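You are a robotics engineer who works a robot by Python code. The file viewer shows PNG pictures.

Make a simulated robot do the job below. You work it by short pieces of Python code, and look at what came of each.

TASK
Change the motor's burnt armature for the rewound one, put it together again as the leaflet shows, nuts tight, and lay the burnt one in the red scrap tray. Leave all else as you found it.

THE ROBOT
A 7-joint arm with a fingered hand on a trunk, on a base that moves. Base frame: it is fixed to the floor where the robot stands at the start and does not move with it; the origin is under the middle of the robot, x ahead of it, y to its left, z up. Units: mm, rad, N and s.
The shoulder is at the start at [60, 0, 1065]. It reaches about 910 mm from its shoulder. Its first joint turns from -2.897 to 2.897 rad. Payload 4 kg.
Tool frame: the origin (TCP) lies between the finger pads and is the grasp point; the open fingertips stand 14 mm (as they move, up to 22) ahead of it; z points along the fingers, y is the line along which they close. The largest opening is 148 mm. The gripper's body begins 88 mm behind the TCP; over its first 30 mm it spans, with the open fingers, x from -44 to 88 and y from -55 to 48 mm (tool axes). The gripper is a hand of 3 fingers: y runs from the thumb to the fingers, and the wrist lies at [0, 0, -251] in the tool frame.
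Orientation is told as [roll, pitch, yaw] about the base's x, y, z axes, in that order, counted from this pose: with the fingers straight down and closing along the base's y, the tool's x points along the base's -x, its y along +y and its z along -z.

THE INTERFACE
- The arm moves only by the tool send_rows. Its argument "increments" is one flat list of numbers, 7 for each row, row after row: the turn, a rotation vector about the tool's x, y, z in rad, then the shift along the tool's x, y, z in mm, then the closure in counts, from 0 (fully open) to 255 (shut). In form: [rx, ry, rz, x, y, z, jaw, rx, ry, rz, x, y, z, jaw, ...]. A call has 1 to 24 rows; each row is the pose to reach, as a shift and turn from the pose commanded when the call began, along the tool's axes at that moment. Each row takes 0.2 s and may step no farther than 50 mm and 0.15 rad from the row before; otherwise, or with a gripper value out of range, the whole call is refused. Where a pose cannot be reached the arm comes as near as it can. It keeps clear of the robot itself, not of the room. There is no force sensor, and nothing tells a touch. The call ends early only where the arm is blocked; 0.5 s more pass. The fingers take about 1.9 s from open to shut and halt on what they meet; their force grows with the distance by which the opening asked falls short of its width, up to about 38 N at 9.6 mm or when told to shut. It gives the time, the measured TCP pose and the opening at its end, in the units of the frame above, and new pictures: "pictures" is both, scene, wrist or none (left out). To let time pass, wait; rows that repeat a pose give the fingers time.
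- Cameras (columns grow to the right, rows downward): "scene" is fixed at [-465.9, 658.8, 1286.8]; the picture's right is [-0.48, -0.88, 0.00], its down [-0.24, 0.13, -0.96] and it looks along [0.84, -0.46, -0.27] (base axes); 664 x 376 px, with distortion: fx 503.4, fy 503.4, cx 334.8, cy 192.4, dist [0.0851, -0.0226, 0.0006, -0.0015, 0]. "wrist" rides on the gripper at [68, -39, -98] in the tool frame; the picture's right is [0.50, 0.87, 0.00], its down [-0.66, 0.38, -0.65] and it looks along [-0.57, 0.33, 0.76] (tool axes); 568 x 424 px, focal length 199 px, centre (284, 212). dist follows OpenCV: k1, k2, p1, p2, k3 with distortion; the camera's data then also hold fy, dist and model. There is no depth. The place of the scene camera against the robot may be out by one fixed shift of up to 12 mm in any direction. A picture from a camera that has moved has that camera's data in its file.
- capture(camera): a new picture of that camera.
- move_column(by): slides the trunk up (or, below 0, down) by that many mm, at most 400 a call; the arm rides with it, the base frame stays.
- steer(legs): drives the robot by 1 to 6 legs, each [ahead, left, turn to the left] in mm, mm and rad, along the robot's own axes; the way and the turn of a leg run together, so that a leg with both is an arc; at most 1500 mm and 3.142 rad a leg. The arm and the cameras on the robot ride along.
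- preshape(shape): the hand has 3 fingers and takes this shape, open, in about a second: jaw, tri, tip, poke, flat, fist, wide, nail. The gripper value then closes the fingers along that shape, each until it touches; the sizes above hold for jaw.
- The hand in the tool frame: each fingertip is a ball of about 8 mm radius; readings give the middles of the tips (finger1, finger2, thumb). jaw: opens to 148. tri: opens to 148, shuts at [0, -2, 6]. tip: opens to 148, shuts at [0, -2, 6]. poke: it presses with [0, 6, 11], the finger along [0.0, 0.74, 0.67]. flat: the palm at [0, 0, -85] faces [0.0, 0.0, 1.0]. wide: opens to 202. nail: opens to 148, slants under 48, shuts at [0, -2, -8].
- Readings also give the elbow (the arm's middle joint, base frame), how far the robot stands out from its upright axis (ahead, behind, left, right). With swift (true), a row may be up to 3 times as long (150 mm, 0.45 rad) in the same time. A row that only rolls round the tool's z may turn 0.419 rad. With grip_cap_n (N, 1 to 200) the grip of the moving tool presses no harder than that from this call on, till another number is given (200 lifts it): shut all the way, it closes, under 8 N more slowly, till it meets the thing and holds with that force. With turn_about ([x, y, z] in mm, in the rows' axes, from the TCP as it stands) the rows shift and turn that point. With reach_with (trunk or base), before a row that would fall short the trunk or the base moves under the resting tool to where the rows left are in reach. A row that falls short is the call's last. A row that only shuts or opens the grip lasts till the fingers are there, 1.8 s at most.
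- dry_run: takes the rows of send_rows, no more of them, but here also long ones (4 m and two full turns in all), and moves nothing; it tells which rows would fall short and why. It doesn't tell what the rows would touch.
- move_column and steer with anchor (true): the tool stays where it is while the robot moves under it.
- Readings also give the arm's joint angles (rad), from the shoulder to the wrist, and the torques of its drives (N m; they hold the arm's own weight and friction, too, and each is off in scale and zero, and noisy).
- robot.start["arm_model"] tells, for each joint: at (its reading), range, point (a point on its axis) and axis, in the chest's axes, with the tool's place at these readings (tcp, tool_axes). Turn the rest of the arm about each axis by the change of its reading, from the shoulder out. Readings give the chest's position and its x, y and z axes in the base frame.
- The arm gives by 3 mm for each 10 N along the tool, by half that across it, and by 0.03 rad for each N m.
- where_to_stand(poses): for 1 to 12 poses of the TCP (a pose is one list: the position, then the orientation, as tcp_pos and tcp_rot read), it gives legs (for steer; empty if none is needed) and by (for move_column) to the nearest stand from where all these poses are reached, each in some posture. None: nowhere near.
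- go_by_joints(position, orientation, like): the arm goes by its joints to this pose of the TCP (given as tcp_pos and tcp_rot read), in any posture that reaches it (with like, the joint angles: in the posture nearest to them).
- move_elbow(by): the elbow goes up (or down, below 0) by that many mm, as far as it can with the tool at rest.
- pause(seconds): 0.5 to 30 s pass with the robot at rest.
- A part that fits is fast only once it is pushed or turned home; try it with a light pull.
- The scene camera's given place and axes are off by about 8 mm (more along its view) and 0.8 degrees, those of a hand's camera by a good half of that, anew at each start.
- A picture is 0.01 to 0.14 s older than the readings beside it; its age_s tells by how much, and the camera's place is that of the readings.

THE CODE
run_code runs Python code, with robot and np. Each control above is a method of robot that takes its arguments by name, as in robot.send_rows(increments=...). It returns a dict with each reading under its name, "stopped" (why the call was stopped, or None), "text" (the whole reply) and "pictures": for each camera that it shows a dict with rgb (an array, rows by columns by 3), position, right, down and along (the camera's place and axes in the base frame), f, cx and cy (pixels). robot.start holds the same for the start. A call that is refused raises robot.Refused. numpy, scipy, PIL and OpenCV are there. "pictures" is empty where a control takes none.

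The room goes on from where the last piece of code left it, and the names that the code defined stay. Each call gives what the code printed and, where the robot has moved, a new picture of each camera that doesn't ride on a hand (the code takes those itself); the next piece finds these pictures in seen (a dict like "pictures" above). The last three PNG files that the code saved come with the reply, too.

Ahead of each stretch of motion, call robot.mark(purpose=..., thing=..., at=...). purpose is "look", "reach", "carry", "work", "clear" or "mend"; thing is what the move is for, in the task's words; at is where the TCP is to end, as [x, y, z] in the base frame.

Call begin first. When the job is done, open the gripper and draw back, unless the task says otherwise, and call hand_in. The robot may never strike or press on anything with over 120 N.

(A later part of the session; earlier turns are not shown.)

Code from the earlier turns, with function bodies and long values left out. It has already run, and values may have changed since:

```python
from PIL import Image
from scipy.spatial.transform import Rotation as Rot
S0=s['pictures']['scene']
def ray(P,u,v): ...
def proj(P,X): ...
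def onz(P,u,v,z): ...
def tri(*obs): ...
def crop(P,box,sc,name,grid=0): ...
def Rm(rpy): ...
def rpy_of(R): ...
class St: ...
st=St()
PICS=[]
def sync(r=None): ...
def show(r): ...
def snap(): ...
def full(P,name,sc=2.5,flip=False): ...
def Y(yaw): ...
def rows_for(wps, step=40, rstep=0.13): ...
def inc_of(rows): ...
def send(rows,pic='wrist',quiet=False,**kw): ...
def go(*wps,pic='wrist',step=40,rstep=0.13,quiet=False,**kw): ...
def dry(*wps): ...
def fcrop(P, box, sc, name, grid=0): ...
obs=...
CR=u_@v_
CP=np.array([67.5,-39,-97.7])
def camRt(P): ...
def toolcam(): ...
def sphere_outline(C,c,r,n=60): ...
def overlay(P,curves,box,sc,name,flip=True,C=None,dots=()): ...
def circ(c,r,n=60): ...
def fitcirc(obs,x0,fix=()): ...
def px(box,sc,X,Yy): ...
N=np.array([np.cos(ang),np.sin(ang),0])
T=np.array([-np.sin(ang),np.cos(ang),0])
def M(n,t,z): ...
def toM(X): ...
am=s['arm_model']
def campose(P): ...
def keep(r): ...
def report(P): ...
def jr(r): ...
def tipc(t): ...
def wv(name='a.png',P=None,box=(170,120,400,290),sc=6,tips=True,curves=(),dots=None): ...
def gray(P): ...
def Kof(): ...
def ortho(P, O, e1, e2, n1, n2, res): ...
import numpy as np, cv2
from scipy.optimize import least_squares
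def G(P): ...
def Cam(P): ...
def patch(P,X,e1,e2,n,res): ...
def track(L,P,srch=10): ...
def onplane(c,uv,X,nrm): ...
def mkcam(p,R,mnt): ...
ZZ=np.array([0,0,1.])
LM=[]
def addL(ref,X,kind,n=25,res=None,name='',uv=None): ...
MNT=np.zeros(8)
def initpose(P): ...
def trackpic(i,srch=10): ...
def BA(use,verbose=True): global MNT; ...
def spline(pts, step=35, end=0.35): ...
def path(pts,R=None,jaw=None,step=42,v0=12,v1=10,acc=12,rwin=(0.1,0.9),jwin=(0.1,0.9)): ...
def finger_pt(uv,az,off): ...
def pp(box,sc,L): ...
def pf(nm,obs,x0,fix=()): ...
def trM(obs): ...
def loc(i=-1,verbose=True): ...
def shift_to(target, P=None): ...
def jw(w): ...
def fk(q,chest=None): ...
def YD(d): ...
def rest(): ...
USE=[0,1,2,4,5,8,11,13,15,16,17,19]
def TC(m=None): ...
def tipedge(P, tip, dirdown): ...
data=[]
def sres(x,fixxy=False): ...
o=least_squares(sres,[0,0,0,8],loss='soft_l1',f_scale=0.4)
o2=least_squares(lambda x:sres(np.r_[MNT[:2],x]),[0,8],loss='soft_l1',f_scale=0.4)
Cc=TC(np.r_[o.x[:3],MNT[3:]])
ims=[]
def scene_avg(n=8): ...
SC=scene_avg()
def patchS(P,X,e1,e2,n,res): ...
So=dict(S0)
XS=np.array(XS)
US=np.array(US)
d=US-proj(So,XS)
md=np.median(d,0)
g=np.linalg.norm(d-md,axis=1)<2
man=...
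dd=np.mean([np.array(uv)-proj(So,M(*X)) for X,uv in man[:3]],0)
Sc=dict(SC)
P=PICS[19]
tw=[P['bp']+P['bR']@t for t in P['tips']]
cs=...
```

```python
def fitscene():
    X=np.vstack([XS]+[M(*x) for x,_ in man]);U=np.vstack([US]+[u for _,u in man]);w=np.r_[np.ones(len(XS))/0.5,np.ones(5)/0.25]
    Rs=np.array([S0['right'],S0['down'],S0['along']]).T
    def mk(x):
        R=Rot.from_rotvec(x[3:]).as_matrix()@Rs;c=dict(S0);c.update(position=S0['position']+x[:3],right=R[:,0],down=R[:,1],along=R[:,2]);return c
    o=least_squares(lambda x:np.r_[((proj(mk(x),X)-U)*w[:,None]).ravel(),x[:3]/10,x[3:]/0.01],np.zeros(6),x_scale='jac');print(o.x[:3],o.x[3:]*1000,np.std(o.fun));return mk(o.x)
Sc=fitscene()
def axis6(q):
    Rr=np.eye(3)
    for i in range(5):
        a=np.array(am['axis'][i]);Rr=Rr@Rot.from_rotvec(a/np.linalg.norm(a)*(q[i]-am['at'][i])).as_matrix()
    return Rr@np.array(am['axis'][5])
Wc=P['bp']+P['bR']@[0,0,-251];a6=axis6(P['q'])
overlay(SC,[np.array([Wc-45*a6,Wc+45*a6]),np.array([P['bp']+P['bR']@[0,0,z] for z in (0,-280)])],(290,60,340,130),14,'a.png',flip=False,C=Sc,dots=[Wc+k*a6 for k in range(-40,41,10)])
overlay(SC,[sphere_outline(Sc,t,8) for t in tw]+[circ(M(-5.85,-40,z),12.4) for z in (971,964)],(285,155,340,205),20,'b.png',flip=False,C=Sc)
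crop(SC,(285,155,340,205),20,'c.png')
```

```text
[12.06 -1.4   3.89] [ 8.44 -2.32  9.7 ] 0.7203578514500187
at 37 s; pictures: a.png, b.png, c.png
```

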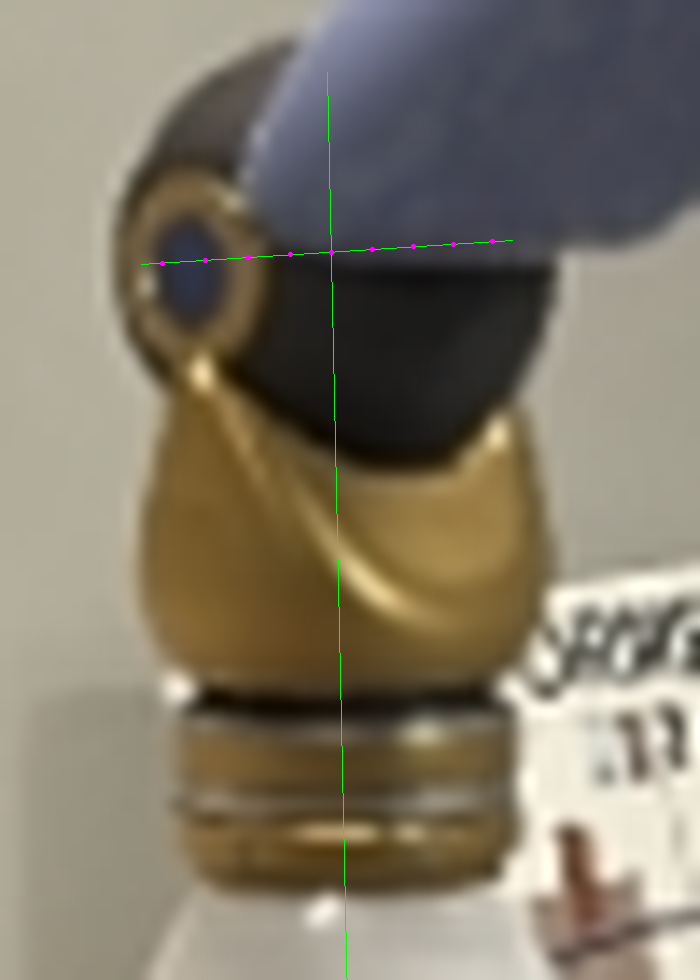

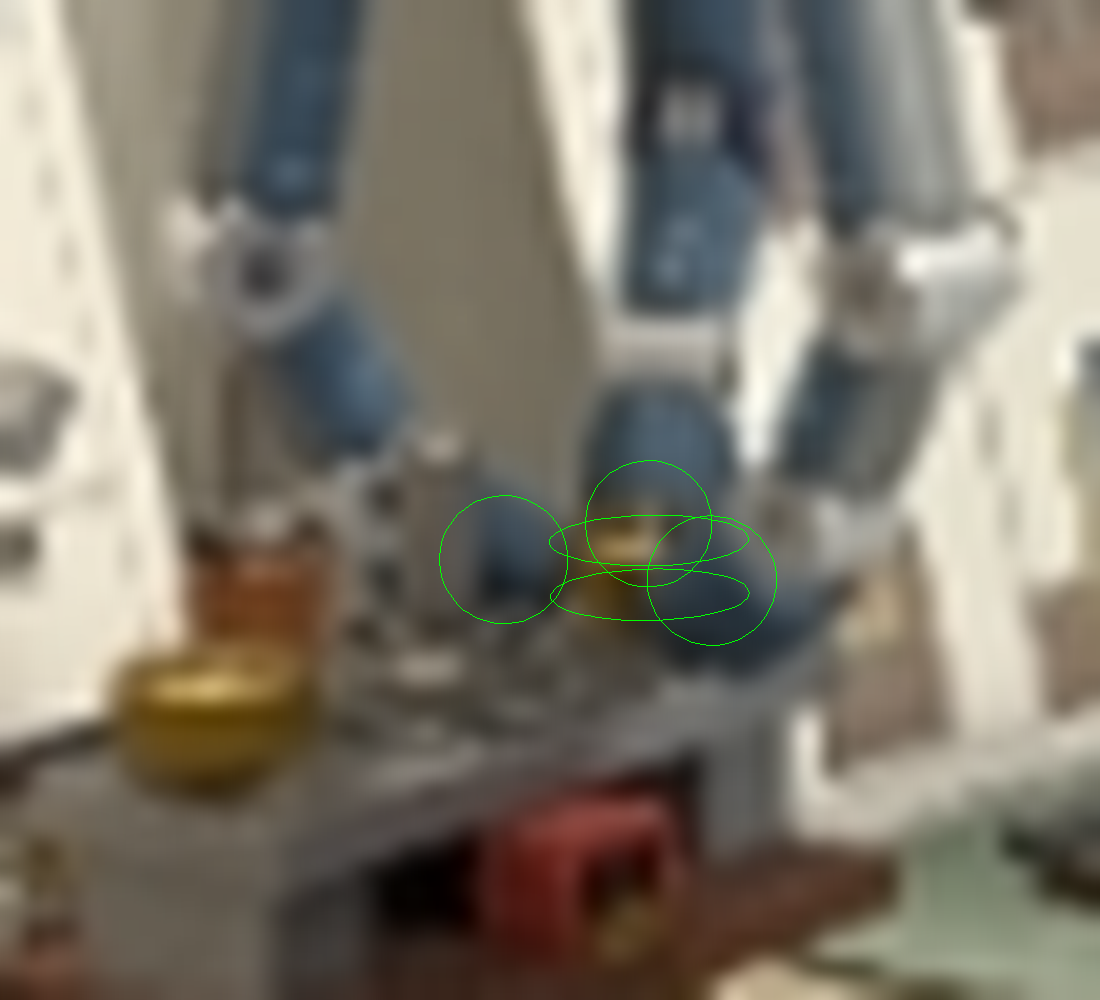

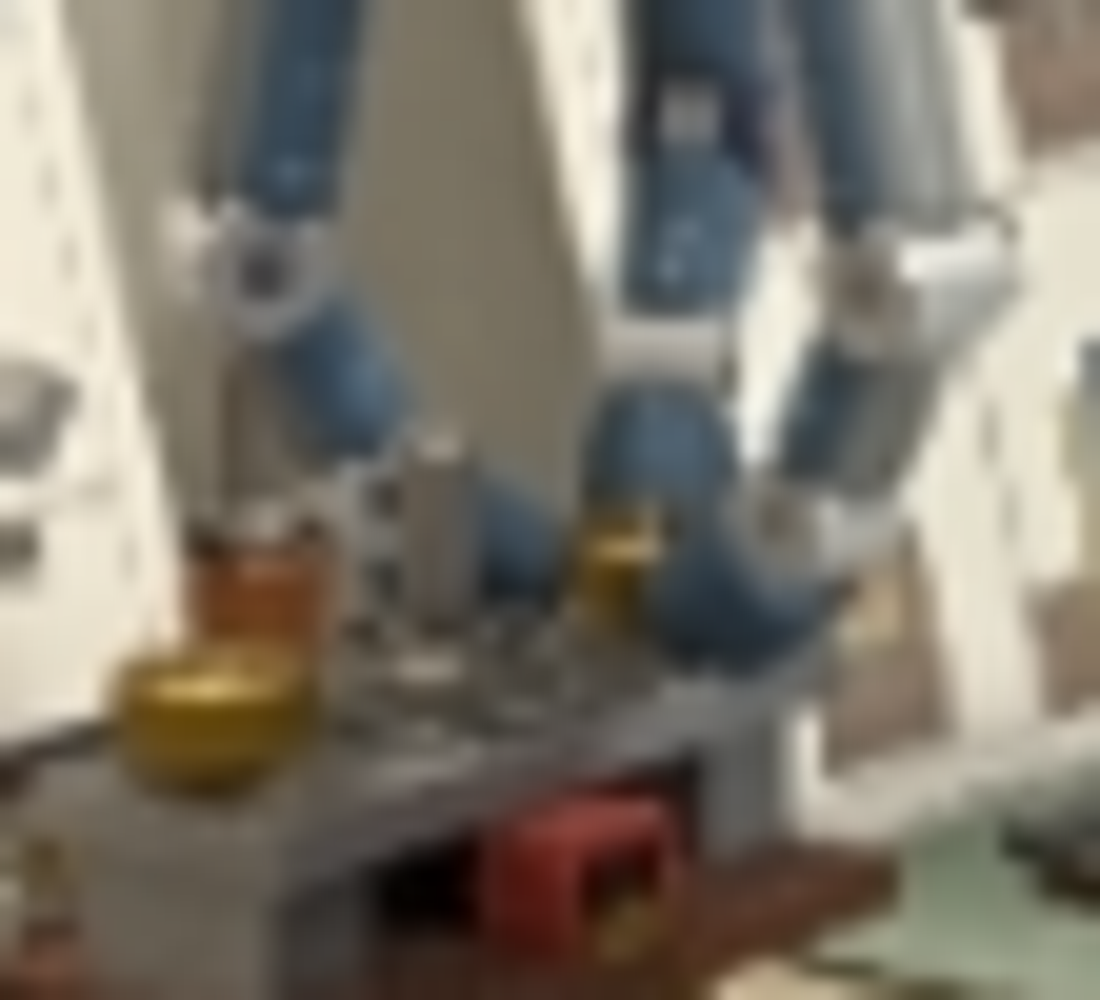

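```python
import inspect
BAsrc_note='mount z fixed from the scene camera'
CP=CP+np.array([0,0,0.]);
def BA(use,verbose=True):
    global MNT
    Ls=[L for L in LM if sum(i in use for i in L['obs'])>=2]
    idx={i:k for k,i in enumerate(use)};nP=len(use);nL=len(Ls)
    O=[(idx[i],j,*uv) for j,L in enumerate(Ls) for i,uv in L['obs'].items() if i in idx];O=np.array(O);oi=O[:,0].astype(int);oj=O[:,1].astype(int)
    cp=[campose(PICS[i]) for i in use];cpp=np.array([c[0] for c in cp]);cpR=Rot.from_matrix([c[1] for c in cp])
    tpp=np.array([PICS[i]['tp'] for i in use]);tpR=Rot.from_matrix([PICS[i]['tR'] for i in use])
    X0=np.array([L['X'] for L in Ls]);ismat=np.array([L['kind']=='mat' for L in Ls]);sg=np.array([0.6 if L['kind']=='obj' else 0.25 for L in Ls])[oj][:,None]
    x0=np.r_[MNT,np.c_[[PICS[i]['bp'] for i in use],(Rot.from_matrix([PICS[i]['bR'] for i in use])*cpR.inv()).as_rotvec()].ravel(),X0.ravel()]
    def unpack(x):
        m=x[:8];pp=x[8:8+6*nP].reshape(nP,6);return m,pp[:,:3],Rot.from_rotvec(pp[:,3:])*cpR,pp[:,3:],x[8+6*nP:].reshape(nL,3)
    def rep(x):
        m,p,R,rv,X=unpack(x);Rm_=R.as_matrix();Rc=Rm_@Rot.from_rotvec(m[3:6]).as_matrix()@CR;pc=p+Rm_@(CP+m[:3])
        d=np.einsum('nij,ni->nj',Rc[oi],X[oj]-pc[oi]);return d[:,:2]/d[:,2:]*198.8+[284+m[6],212+m[7]]-O[:,2:]
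    def res(x):
        m,p,R,rv,X=unpack(x);e=rep(x)/sg;nr=np.linalg.norm(e,axis=1,keepdims=True)+1e-9
        e=e*np.sqrt(4*np.log1p(nr**2/4))/nr
        return np.r_[e.ravel(),((p-cpp)/0.7).ravel(),(rv/0.0012).ravel(),((p-tpp)/0.8).ravel(),((R*tpR.inv()).as_rotvec()/0.002).ravel(),m[:2]/4,(m[2]+2.5)/0.3,m[3:6]/0.006,(m[6:]+0.25)/0.3,((X-X0)/30).ravel(),(X[ismat,2]-X[ismat,2].mean())/0.7]
    o=least_squares(res,x0,x_scale='jac',max_nfev=30)
    m,p,R,rv,X=unpack(o.x);MNT=m.copy()
    for k,i in enumerate(use): PICS[i]['bp']=p[k].copy();PICS[i]['bR']=R[k].as_matrix();initpose(PICS[i])
    for j,L in enumerate(Ls): L['X']=X[j].copy();L['ok']=True
    e=np.linalg.norm(rep(o.x),axis=1);cov=np.linalg.inv(o.jac.T@o.jac)
    print('mnt',m[:3],m[3:6]*1000,m[6:],'sd',np.sqrt(np.diag(cov))[:3],np.sqrt(np.diag(cov))[3:6]*1000,'med',np.median(e).round(2),'n',len(e),'mat z',X[ismat,2].mean().round(1))
    if verbose:
        for k,i in enumerate(use): print(i,(oi==k).sum(),np.median(e[oi==k]).round(2) if (oi==k).any() else None,toM(p[k]),(rpy_of(R[k].as_matrix())*1000).round(1),'cam-',toM(cpp[k])-toM(p[k]),'read-',toM(tpp[k])-toM(p[k]),'fk-',toM(fk(PICS[i]['q'],PICS[i]['chest'])[0])-toM(p[k]))
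BA(USE,False)
for L in LM:
    if not L.get('ok'): L['X']=L['X']-5.5*N+2*T+(2 if L['kind']!='mat' else 5)*ZZ
def key():
    o=lambda k,*ii:tri(*[(Cam(PICS[4 if i==3 else i]),*obs[k][i]) for i in ii])[0]
    return o('studR',2,3,8),o('studL',2,3,8),o('shaft',2,3),o('newtop',2,3)
sR,sL,sh,nw=key();AX=((sR+sL)/2)[:2];print(AX,[toM(x) for x in key()])
C=TC()
NR=(0,-40.9);NL=(0,40.9)
P=PICS[19];print(toM(P['bp']),toM(st.p))
robot.mark(purpose='work',thing='right nut',at=list(M(*NR,975)))
off=PICS[17]['cmd'][0]-PICS[17]['bp'];tg=M(*NR,975)+off
r=go((st.p+(tg-st.p)*0.5,YD(54),jw(33)),(tg,YD(51),jw(34)),(None,None,None),pic=None)
P=rest();loc();wv('a.png')
r=go((None,YD(4),None),pic=None)
P=rest();loc();wv('b.png')
```

```text
mnt [ 6.2  -1.9  -2.49] [-1.38 -4.48 -0.17] [-0.33 -0.03] sd [0.73 0.73 0.3 ] [1.56 1.63 1.69] med 0.09 n 303 mat z 825.0
[623.32 165.35] [array([ -0.04, -40.88, 975.06]), array([  0.04,  40.88, 976.07]), array([ -0.31,   0.33, 994.3 ]), array([ 142.86, -128.83,  979.39])]
[  5.48 -40.15 972.12] [  4.24 -42.48 970.91]
t 37.9 pos [640.5, 130.0, 973.7] rot [0.002, -0.002, 0.8] w 34.1 stop None
  tips [[16.0, 13.1, 3.8], [-16.2, 6.8, 3.4], [-0.2, -21.8, 3.7]] q [-0.176, 0.321, 0.154, 1.84, -0.056, 0.984, -2.016]
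  tq [-0.13, -13.49, 0.33, -4.8, 0.02, 0.33, 0.09] chest [169.3, -0.8, 1066.0]
  cmd [638.49 127.56 973.49] [0.  0.  0.8] err [2.01 2.44 0.21]
  pic 20
  loc 20 n 21 M [ -0.   -38.77 973.39] rpy [  0.8  -1.9 801. ] fk- [-0.13 -1.22  1.82] | act-cmd [ 2.01  1.9  -0.1 ]
t 39.0 pos [639.8, 130.1, 974.9] rot [0.003, -0.001, -0.022] w 32.9 stop None
  tips [[15.2, 12.5, 5.1], [-18.6, 8.9, 3.6], [-0.1, -21.1, 3.7]] q [-0.283, 0.314, 0.028, 1.843, -0.009, 0.981, -1.234]
  tq [0.73, -13.53, 0.2, -4.48, -0.13, 0.4, 0.02] chest [169.3, -0.7, 1066.0]
  cmd [638.49 127.56 973.49] [ 0.    0.   -0.02] err [1.31 2.54 1.41]
  pic 21
  loc 21 n 18 M [ -0.19 -39.   974.69] rpy [  1.7  -2.1 -23. ] fk- [-0.19 -0.15  1.35] | act-cmd [1.82 1.67 1.2 ]
at 39 s; pictures: scene, a.png, b.png
```

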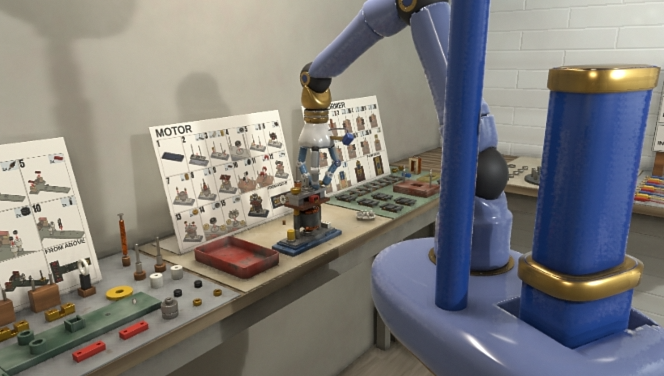

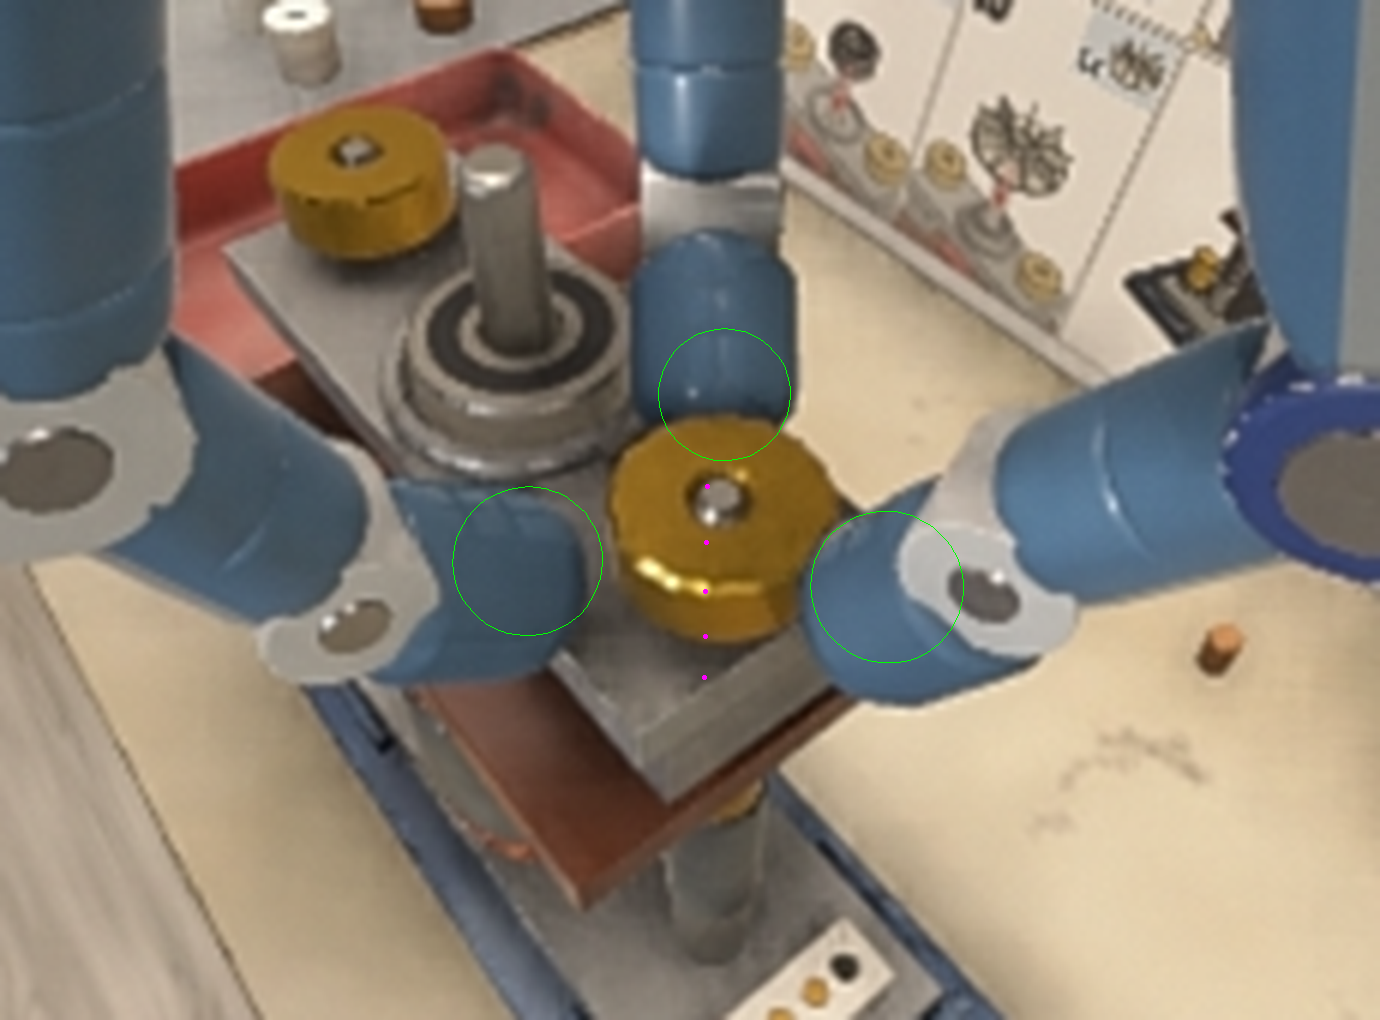

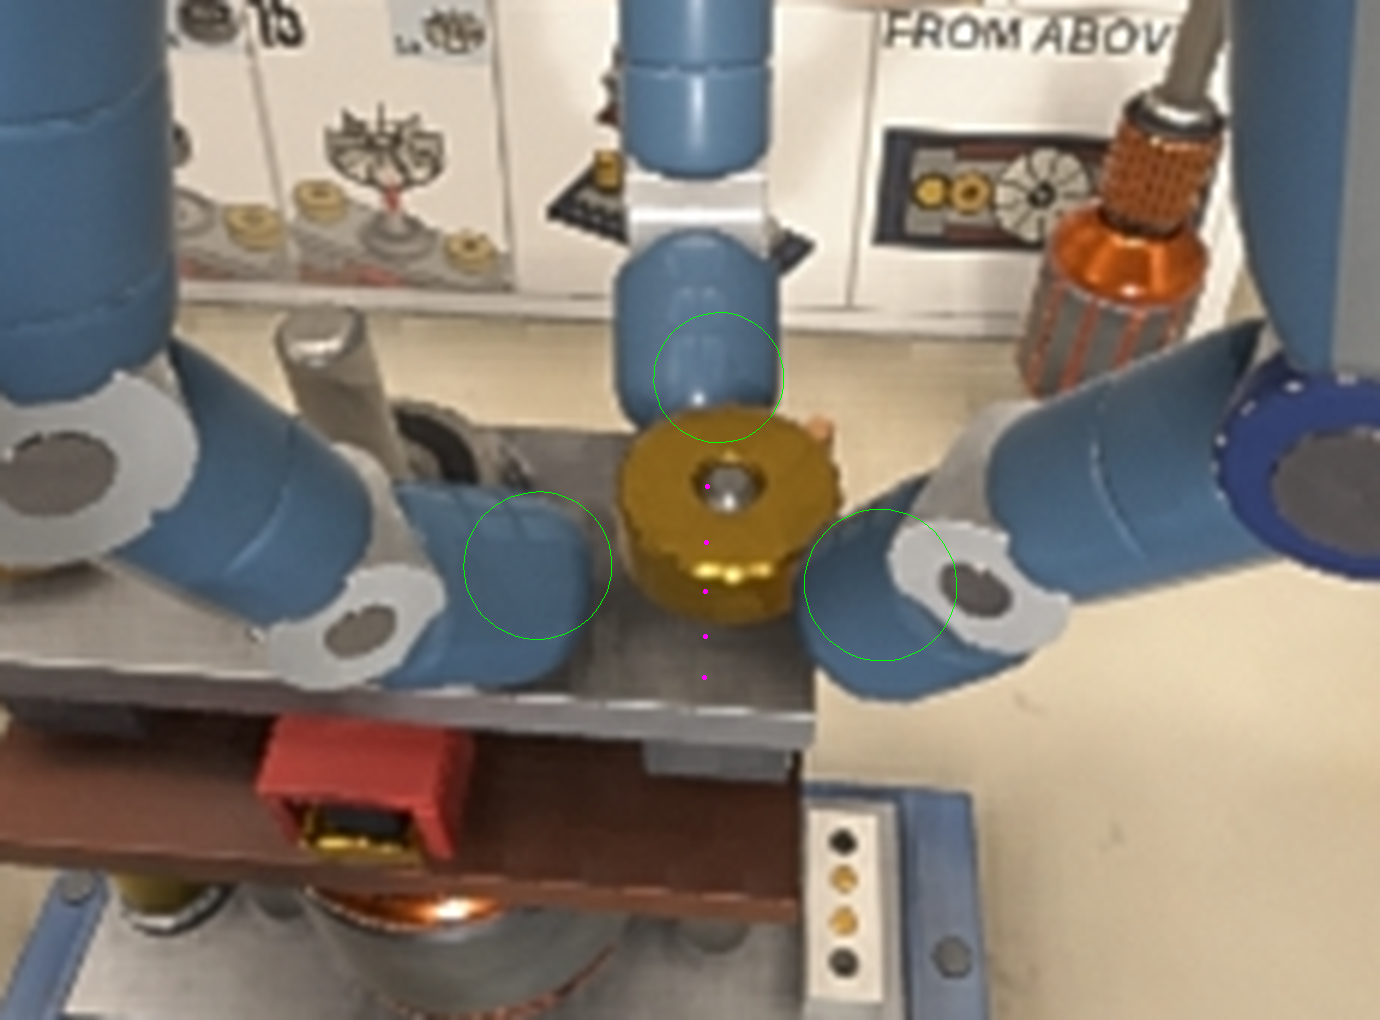

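```python
def BA(use,verbose=True):
    global MNT,C
    Ls=[L for L in LM if sum(i in use for i in L['obs'])>=2]
    idx={i:k for k,i in enumerate(use)};nP=len(use);nL=len(Ls)
    O=[(idx[i],j,*uv) for j,L in enumerate(Ls) for i,uv in L['obs'].items() if i in idx];O=np.array(O);oi=O[:,0].astype(int);oj=O[:,1].astype(int)
    cp=[campose(PICS[i]) for i in use];cpp=np.array([c[0] for c in cp]);cpR=Rot.from_matrix([c[1] for c in cp])
    tpp=np.array([PICS[i]['tp'] for i in use]);tpR=Rot.from_matrix([PICS[i]['tR'] for i in use])
    X0=np.array([L['X'] for L in Ls]);ismat=np.array([L['kind']=='mat' for L in Ls]);sg=np.array([0.6 if L['kind']=='obj' else 0.25 for L in Ls])[oj][:,None]
    x0=np.r_[MNT,np.c_[[PICS[i]['bp'] for i in use],(Rot.from_matrix([PICS[i]['bR'] for i in use])*cpR.inv()).as_rotvec()].ravel(),X0.ravel()]
    def unpack(x):
        m=x[:8];pp=x[8:8+6*nP].reshape(nP,6);return m,pp[:,:3],Rot.from_rotvec(pp[:,3:])*cpR,pp[:,3:],x[8+6*nP:].reshape(nL,3)
    def rep(x):
        m,p,R,rv,X=unpack(x);Rm_=R.as_matrix();Rc=Rm_@Rot.from_rotvec(m[3:6]).as_matrix()@CR;pc=p+Rm_@(CP+m[:3])
        d=np.einsum('nij,ni->nj',Rc[oi],X[oj]-pc[oi]);return d[:,:2]/d[:,2:]*198.8+[284+m[6],212+m[7]]-O[:,2:]
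    def res(x):
        m,p,R,rv,X=unpack(x);e=rep(x)/sg;nr=np.linalg.norm(e,axis=1,keepdims=True)+1e-9
        e=e*np.sqrt(4*np.log1p(nr**2/4))/nr
        return np.r_[e.ravel(),((p-cpp)/0.7).ravel(),(rv/0.0012).ravel(),((p-tpp)/0.8).ravel(),((R*tpR.inv()).as_rotvec()/0.002).ravel(),m[:3]/6,(proj(TC(m),np.zeros(3))-[283.7,206.0])/[0.4,0.7],m[3:6]/0.006,(m[6:]+0.25)/0.3,((X-X0)/30).ravel(),(X[ismat,2]-X[ismat,2].mean())/0.7]
    o=least_squares(res,x0,x_scale='jac',max_nfev=30)
    m,p,R,rv,X=unpack(o.x);MNT=m.copy();C=TC()
    for k,i in enumerate(use): PICS[i]['bp']=p[k].copy();PICS[i]['bR']=R[k].as_matrix();initpose(PICS[i])
    for j,L in enumerate(Ls): L['X']=X[j].copy();L['ok']=True
    e=np.linalg.norm(rep(o.x),axis=1);cov=np.linalg.inv(o.jac.T@o.jac)
    print('mnt',m[:3],m[3:6]*1000,m[6:],'sd',np.sqrt(np.diag(cov))[:3],np.sqrt(np.diag(cov))[3:6]*1000,'med',np.median(e).round(2),'n',len(e),'mat z',X[ismat,2].mean().round(1))
    if verbose:
        for k,i in enumerate(use): print(i,(oi==k).sum(),np.median(e[oi==k]).round(2) if (oi==k).any() else None,toM(p[k]),(rpy_of(R[k].as_matrix())*1000).round(1),'cam-',toM(cpp[k])-toM(p[k]),'read-',toM(tpp[k])-toM(p[k]),'fk-',toM(fk(PICS[i]['q'],PICS[i]['chest'])[0])-toM(p[k]))
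USE=[0,1,2,4,5,8,11,13,15,16,17,19,20,21]
BA(USE)
sR,sL,sh,nw=key();AX=((sR+sL)/2)[:2];print(AX,[toM(x) for x in key()])
wv('a.png',PICS[21]);wv('b.png',PICS[13])
```

```text
mnt [ 5.08 -2.85 -4.29] [-2.44 -2.73  0.32] [-0.42 -0.18] sd [0.52 0.38 0.94] [1.37 1.43 1.65] med 0.09 n 344 mat z 826.9
0 23 0.11 [-374.8  -187.68 1112.43] [ 0.  -0.1  0.9] cam- [0.24 0.57 0.07] read- [ 0.14 -0.31  0.27] fk- [154.5  -72.73   1.07]
1 29 0.11 [-221.21 -258.33 1112.7 ] [-0.9 -0.7 -0.8] cam- [-0.83 -0.95  0.45] read- [0.45 0.99 0.  ] fk- [ 0.91 -2.07 -0.3 ]
2 33 0.1 [  28.43  -98.61 1061.29] [  0.    3.2 -97.3] cam- [ 1.18 -0.04  0.52] read- [-0.27  0.74  0.51] fk- [ 0.77 -1.55 -0.28]
4 35 0.11 [  -9.67   -9.58 1034.31] [ -0.6  -1.2 -98.4] cam- [-0.3  -0.   -0.75] read- [-0.34 -0.18  0.69] fk- [ 0.44 -0.96  0.11]
5 27 0.08 [  8.83  -0.38 997.45] [ -1.7   0.7 -89.6] cam- [-0.06 -0.8   0.97] read- [ 0.51  0.65 -0.95] fk- [ 0.53 -1.52  0.23]
8 21 0.07 [   6.38   -0.99 1015.96] [ -0.6   0.6 -89.8] cam- [-0.45 -1.25  0.35] read- [ 0.22  0.54 -0.26] fk- [-0.08 -1.38 -0.49]
11 25 0.1 [  5.88  -1.71 998.95] [ -1.3  -0.8 -90.1] cam- [-0.78 -0.31 -1.18] read- [-1.15  0.79 -0.75] fk- [ 0.63 -0.75 -0.62]
13 24 0.09 [  6.56  -0.32 990.69] [ -1.2  -0.2 -89.9] cam- [-1.23 -0.05  0.15] read- [0.26 1.09 0.51] fk- [ 0.69 -0.86  0.02]
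15 24 0.07 [  6.95  -3.35 993.34] [ -0.9  -1.4 -90.2] cam- [ 0.03 -2.16 -1.08] read- [ 2.2  -0.14  0.06] fk- [ 0.83 -0.87  0.36]
16 24 0.09 [  7.31 -42.93 984.88] [ -0.1   0.8 -42.1] cam- [-0.01 -0.36  0.27] read- [-0.21  0.75  0.02] fk- [ 0.25 -1.78 -0.36]
17 19 0.09 [  6.24 -42.59 972.46] [  1.4   1.  -42.8] cam- [ 0.63  0.63 -0.35] read- [-0.1  -0.03  0.34] fk- [ 0.76 -0.8  -0.07]
19 20 0.17 [  5.04 -40.61 972.35] [  4.7   1.  901.5] cam- [ 0.63  0.4  -0.42] read- [ 0.15  0.74 -0.25] fk- [ 0.97 -1.87  0.16]
20 22 0.09 [ -0.38 -39.2  973.44] [  1.   -2.5 800.5] cam- [-0.46 -0.14  0.92] read- [ 1.22 -0.1   0.26] fk- [ 0.55 -1.99  1.66]
21 18 0.08 [ -0.18 -38.86 974.72] [  1.7  -2.  -23.3] cam- [-1.24  0.23 -0.37] read- [ 0.42 -0.05  0.18] fk- [ 0.1  -1.49  1.23]
[624.18 164.58] [array([ -0.07, -40.87, 976.96]), array([  0.07,  40.87, 978.08]), array([ -0.3 ,   0.28, 996.25]), array([ 142.77, -128.83,  981.03])]
at 39 s; pictures: a.png, b.png
```

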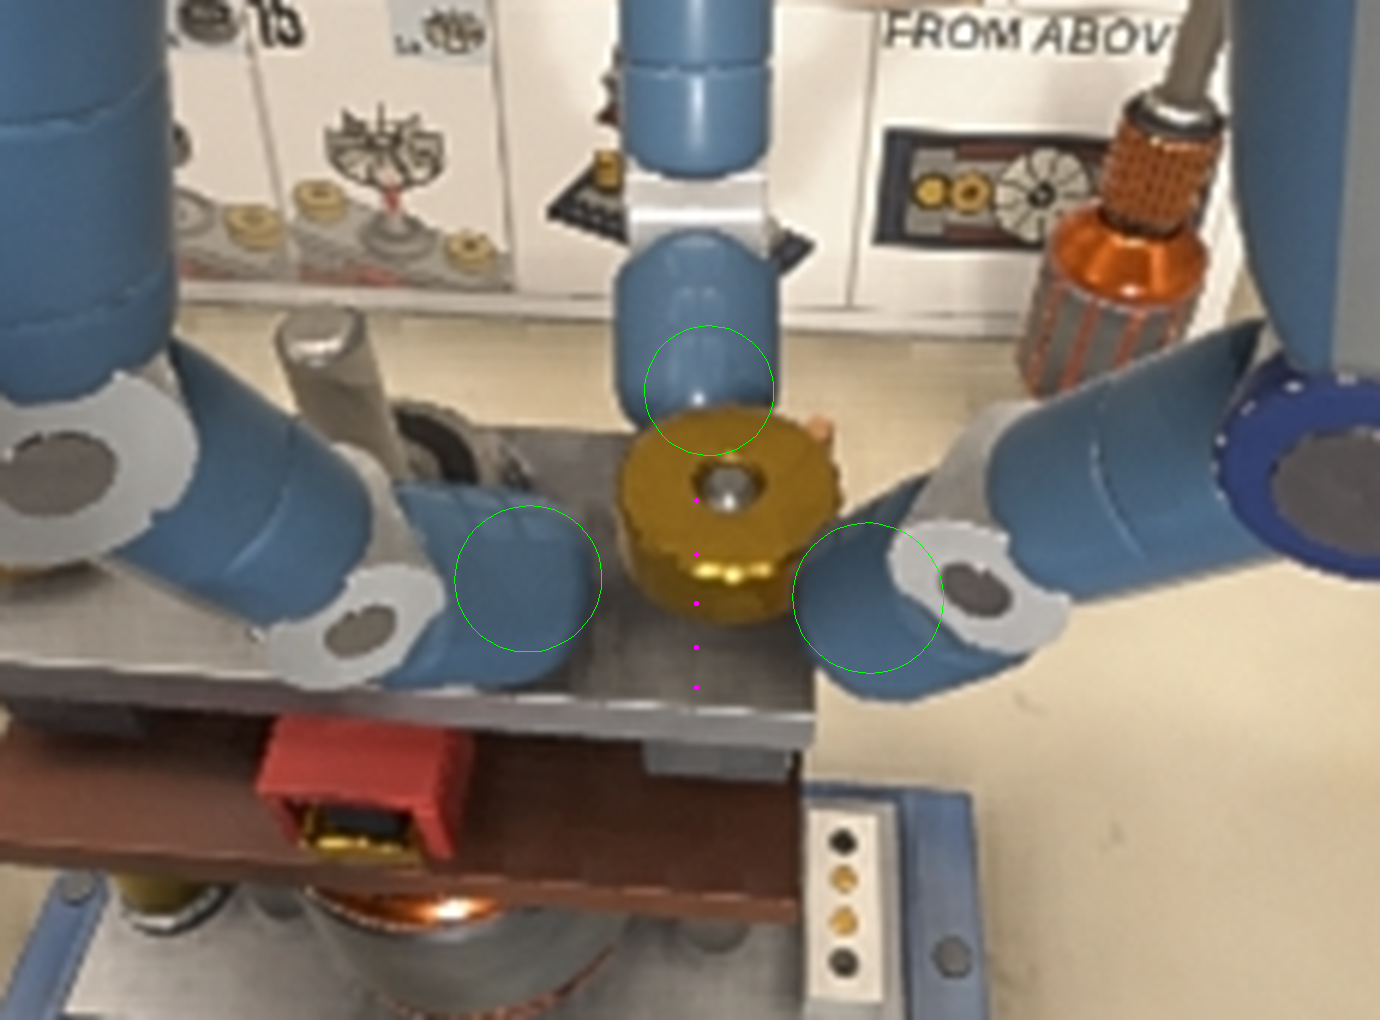

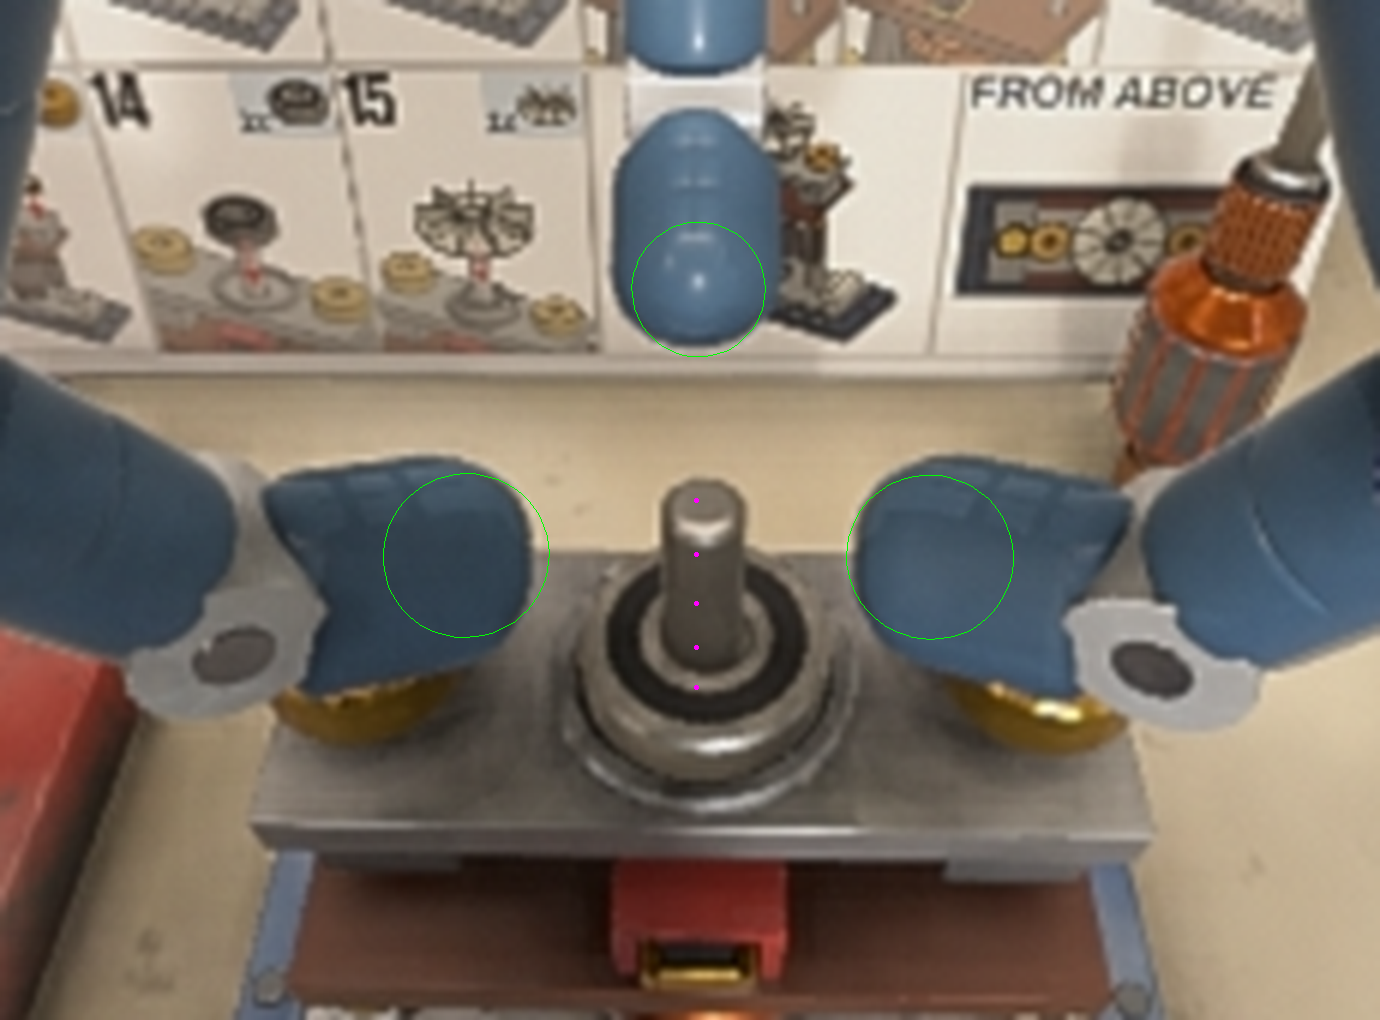

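```python
ZT=826.8
FKOFF=-(0.5*N-1.4*T+0.5*ZZ)
tg=shift_to(M(*NR,977.3))
r=go((tg,None,None),(None,None,jw(19)),pic=None,grip_cap_n=15)
P=rest();loc();wv('a.png')
r=go((None,YD(12),None),(None,YD(56),None),pic=None)
P=rest();loc();wv('b.png')
```

```text
t 39.9 pos [640.7, 128.5, 976.7] rot [0.002, 0.0, -0.02] w 28.7 stop None
  tips [[15.5, 9.0, 4.7], [-17.7, 10.4, 5.4], [0.0, -20.8, 5.2]] q [-0.276, 0.314, 0.026, 1.836, -0.007, 0.99, -1.244]
  tq [0.18, -13.53, -0.23, -4.92, -0.24, 0.02, 0.08] chest [169.1, -0.8, 1066.0]
  cmd [640.36 125.02 976.07] [ 0.    0.   -0.02] err [0.34 3.48 0.63]
  pic 22
  loc 22 n 20 M [ -0.84 -41.28 977.13] rpy [  1.4  -1.3 -21.2] fk- [-0.12 -0.14  0.34] | act-cmd [0.99 1.43 1.05]
t 41.8 pos [641.6, 126.5, 976.8] rot [0.003, 0.003, 0.884] w 24.7 stop None
  tips [[13.8, 8.1, 5.5], [-16.5, 8.6, 3.9], [0.7, -18.0, 4.3]] q [-0.19, 0.319, 0.131, 1.829, -0.047, 0.998, -2.117]
  tq [-0.6, -15.44, 0.92, -6.88, 0.26, -0.53, -0.03] chest [169.4, -1.0, 1065.9]
  cmd [640.36 125.02 976.07] [0.   0.   0.89] err [1.24 1.48 0.73]
  pic 23
  loc 23 n 21 M [ -0.85 -41.34 977.07] rpy [  2.1   1.7 887.1] fk- [0.64 0.14 1.11] | act-cmd [0.98 1.36 0.99]
at 42 s; pictures: scene, a.png, b.png
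```

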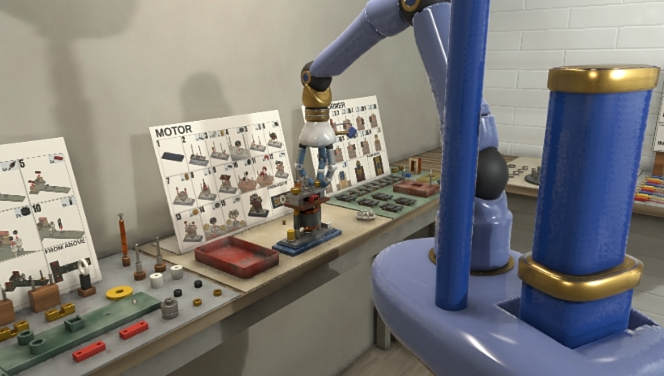

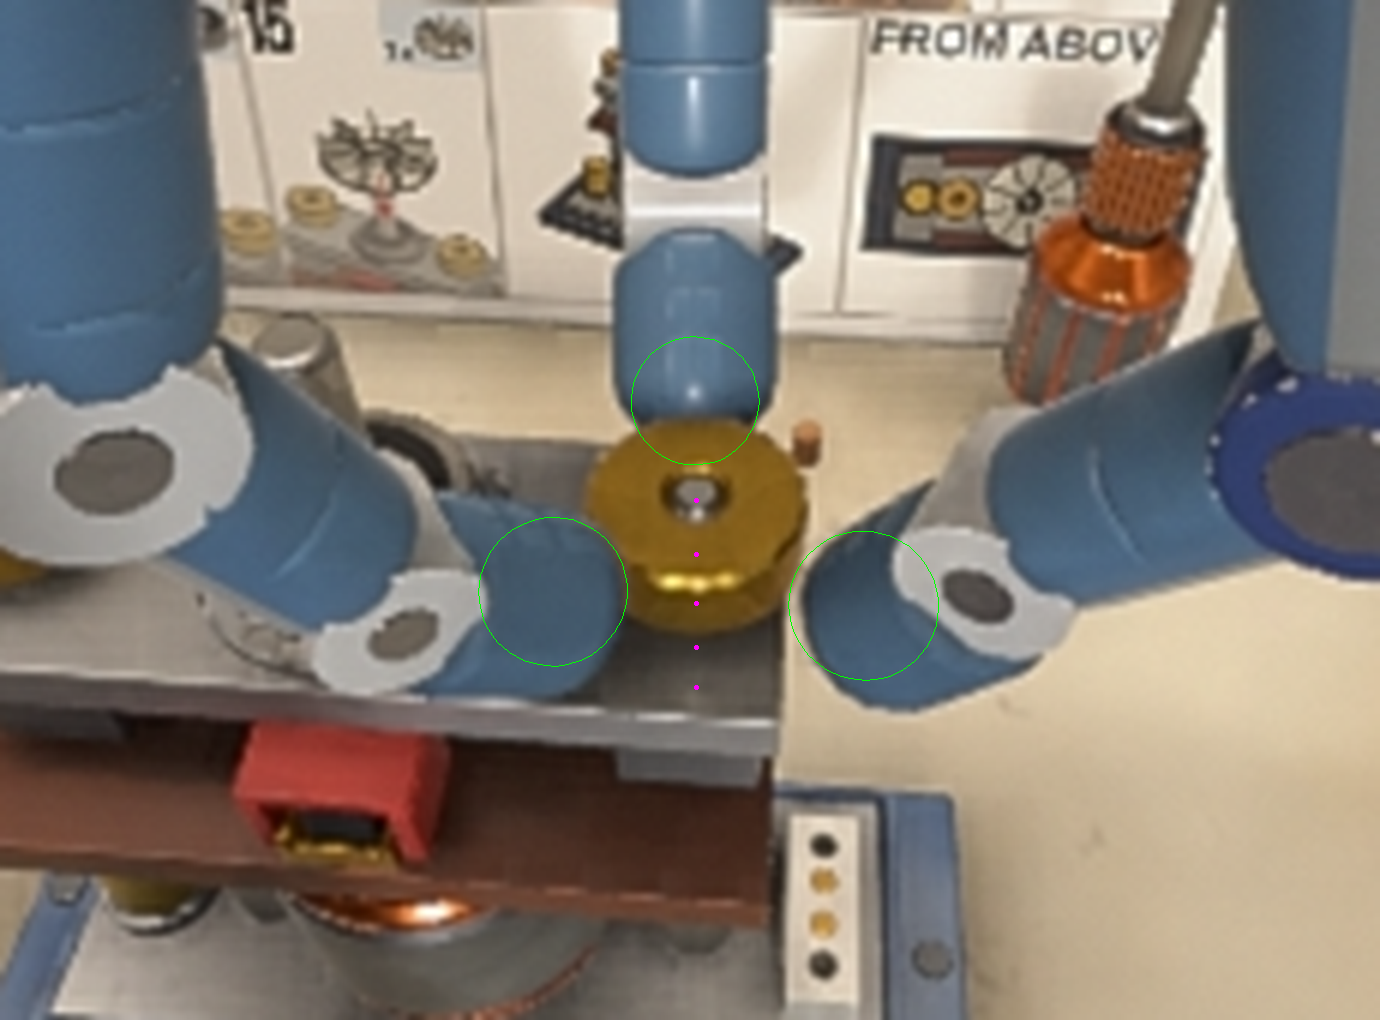

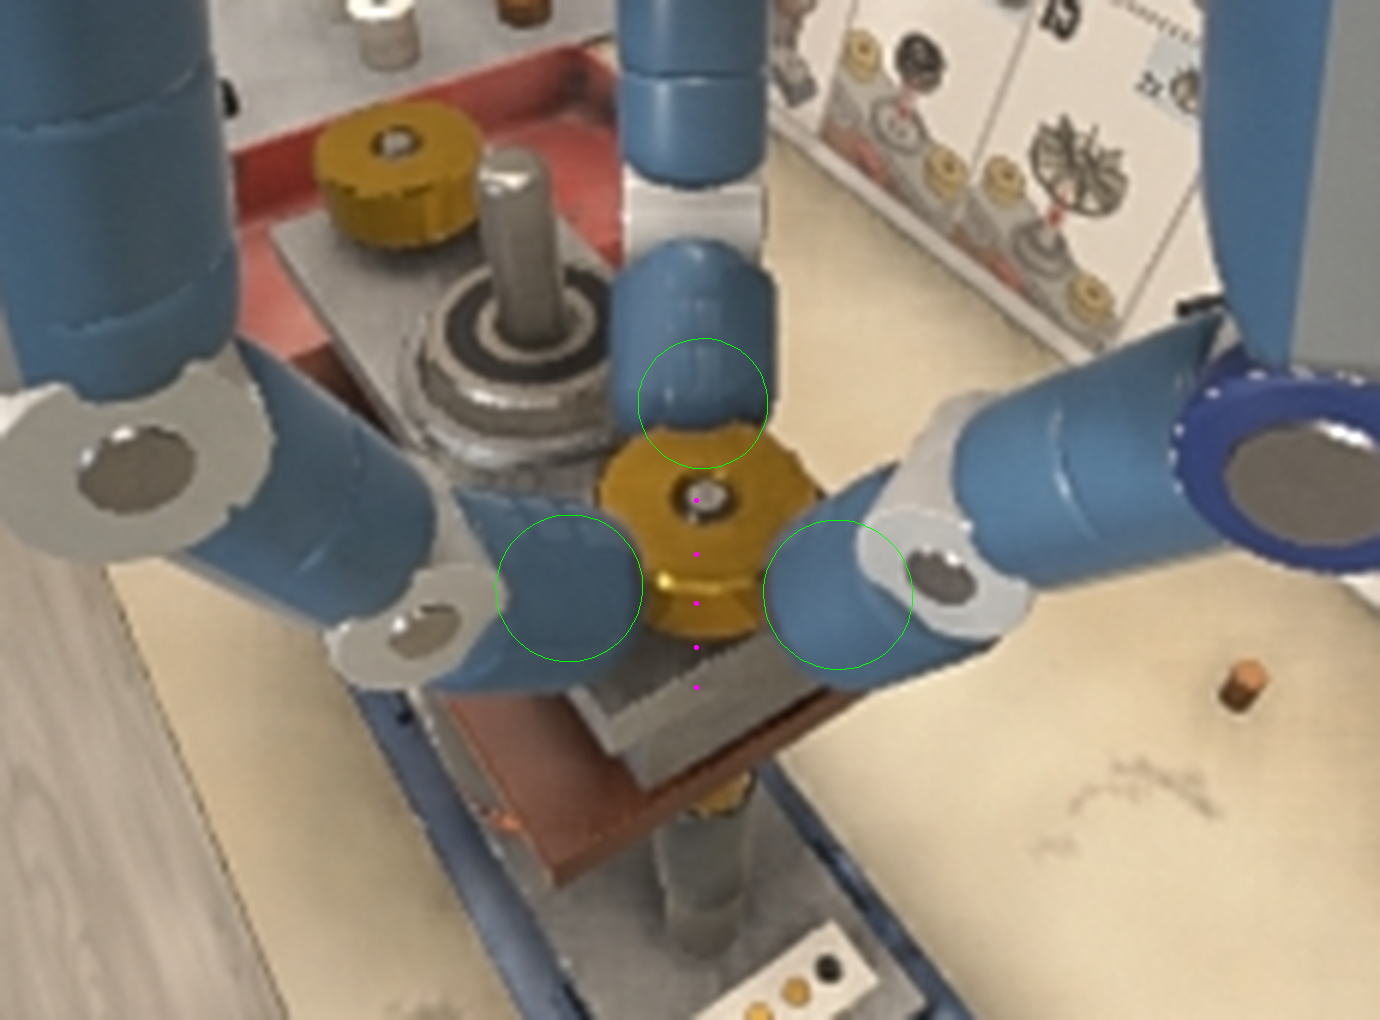

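```python
def stroke(d0,d1,wopen=36,wgrip=19,dz=0,pic=True):
    p=st.p+[0,0,dz]
    rows=rows_for([(None,None,jw(wopen)),(None,YD(d0),None),(p,None,jw(30)) if dz else (None,None,jw(30)),(None,None,jw(wgrip)),(None,None,None),(None,YD(d1),None)])
    r=send(rows,pic=None,quiet=True);print('t',r['clock'],'w',r['grip_width'],r['fingertips'],r['joint torques'])
    if pic: P=rest();loc()
    return r
def strip(idx,name,box=(250,170,320,235),sc=7):
    ims=[np.array(Image.fromarray(PICS[i]['rgb']).crop(box).resize((int((box[2]-box[0])*sc),int((box[3]-box[1])*sc)),Image.LANCZOS).rotate(180)) for i in idx]
    while len(ims)%3: ims.append(ims[0]*0)
    Image.fromarray(np.vstack([np.hstack(ims[k:k+3]) for k in range(0,len(ims),3)])).save(name)
for k in range(3): stroke(4,56)
strip([19,23,24,25,26],'a.png')
```

```text
t 46.1 w 28.0 [[14.3, 7.9, 2.6], [-16.5, 8.6, 3.9], [0.7, -18.0, 4.3]] [0.27, -11.93, 0.41, -3.74, 0.04, 0.28, -0.07]
  pic 24
  loc 24 n 21 M [  0.22 -41.76 978.74] rpy [  2.8  -2.4 890.5] fk- [0.03 0.45 0.61] | act-cmd [2.05 0.94 2.67]
t 51.0 w 29.1 [[15.5, 8.9, 2.7], [-14.7, 8.9, 4.3], [0.7, -18.0, 4.3]] [0.6, -12.62, -0.17, -4.15, -0.24, 0.47, 0.02]
  pic 25
  loc 25 n 21 M [  0.42 -40.94 977.8 ] rpy [  4.1  -1.1 883.1] fk- [-0.08 -0.55  0.21] | act-cmd [2.26 1.76 1.72]
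t 55.3 w 29.0 [[14.0, 7.4, 3.8], [-16.0, 8.0, 3.8], [-0.5, -16.8, 3.5]] [-0.14, -15.18, 0.58, -5.78, 0.1, -0.23, 0.03]
  pic 26
  loc 26 n 21 M [ -0.61 -41.57 976.8 ] rpy [  3.5   1.  886.6] fk- [ 0.37 -0.45  0.22] | act-cmd [1.22 1.13 0.73]
at 55 s; pictures: scene, a.png
```

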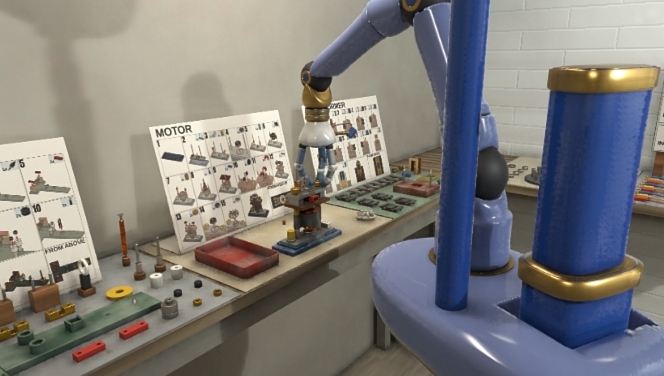

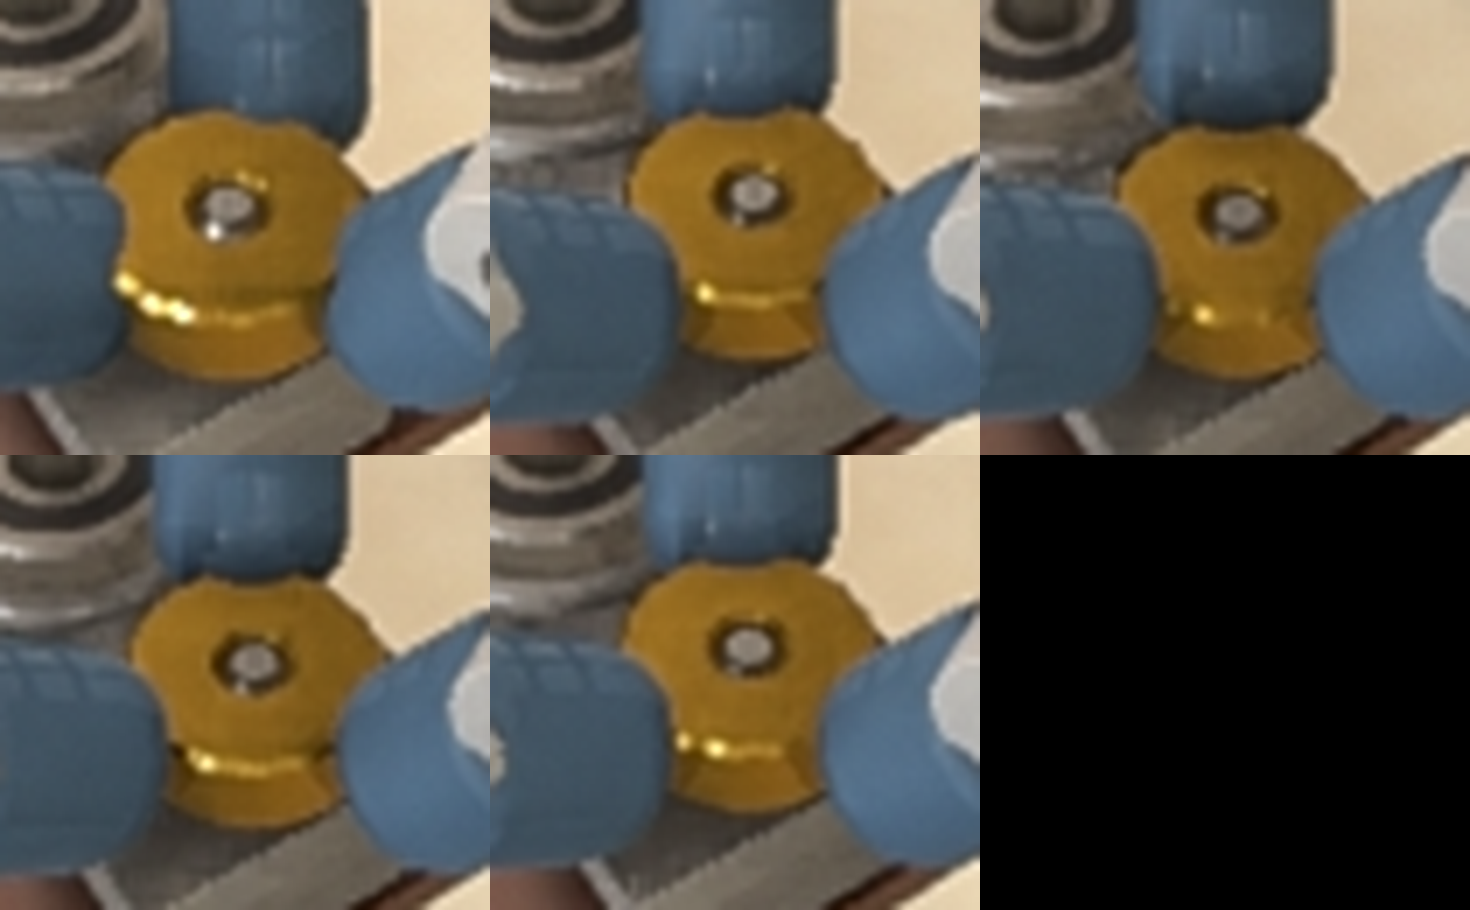

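```python
r=go((st.p+[0,0,3.5],None,None),pic=None)
P=rest();loc();strip([26,27],'a.png',sc=9);wv('b.png',box=(170,80,400,290),sc=5)
```

```text
t 55.9 pos [640.7, 126.5, 978.2] rot [0.005, 0.002, 0.886] w 29.0 stop None
  tips [[14.0, 7.4, 3.8], [-16.0, 8.0, 3.8], [-0.5, -16.8, 3.5]] q [-0.164, 0.319, 0.159, 1.826, -0.056, 1.004, -2.11]
  tq [0.08, -18.12, 0.78, -7.69, -0.02, -0.16, 0.03] chest [169.5, -0.7, 1065.8]
  cmd [640.36 125.02 979.57] [0.   0.   0.89] err [ 0.34  1.48 -1.37]
  pic 27
  loc 27 n 21 M [ -0.81 -41.56 977.86] rpy [  4.1   1.4 885.5] fk- [ 0.33 -0.59  1.55] | act-cmd [ 1.02  1.14 -1.72]
at 56 s; pictures: scene, a.png, b.png
```

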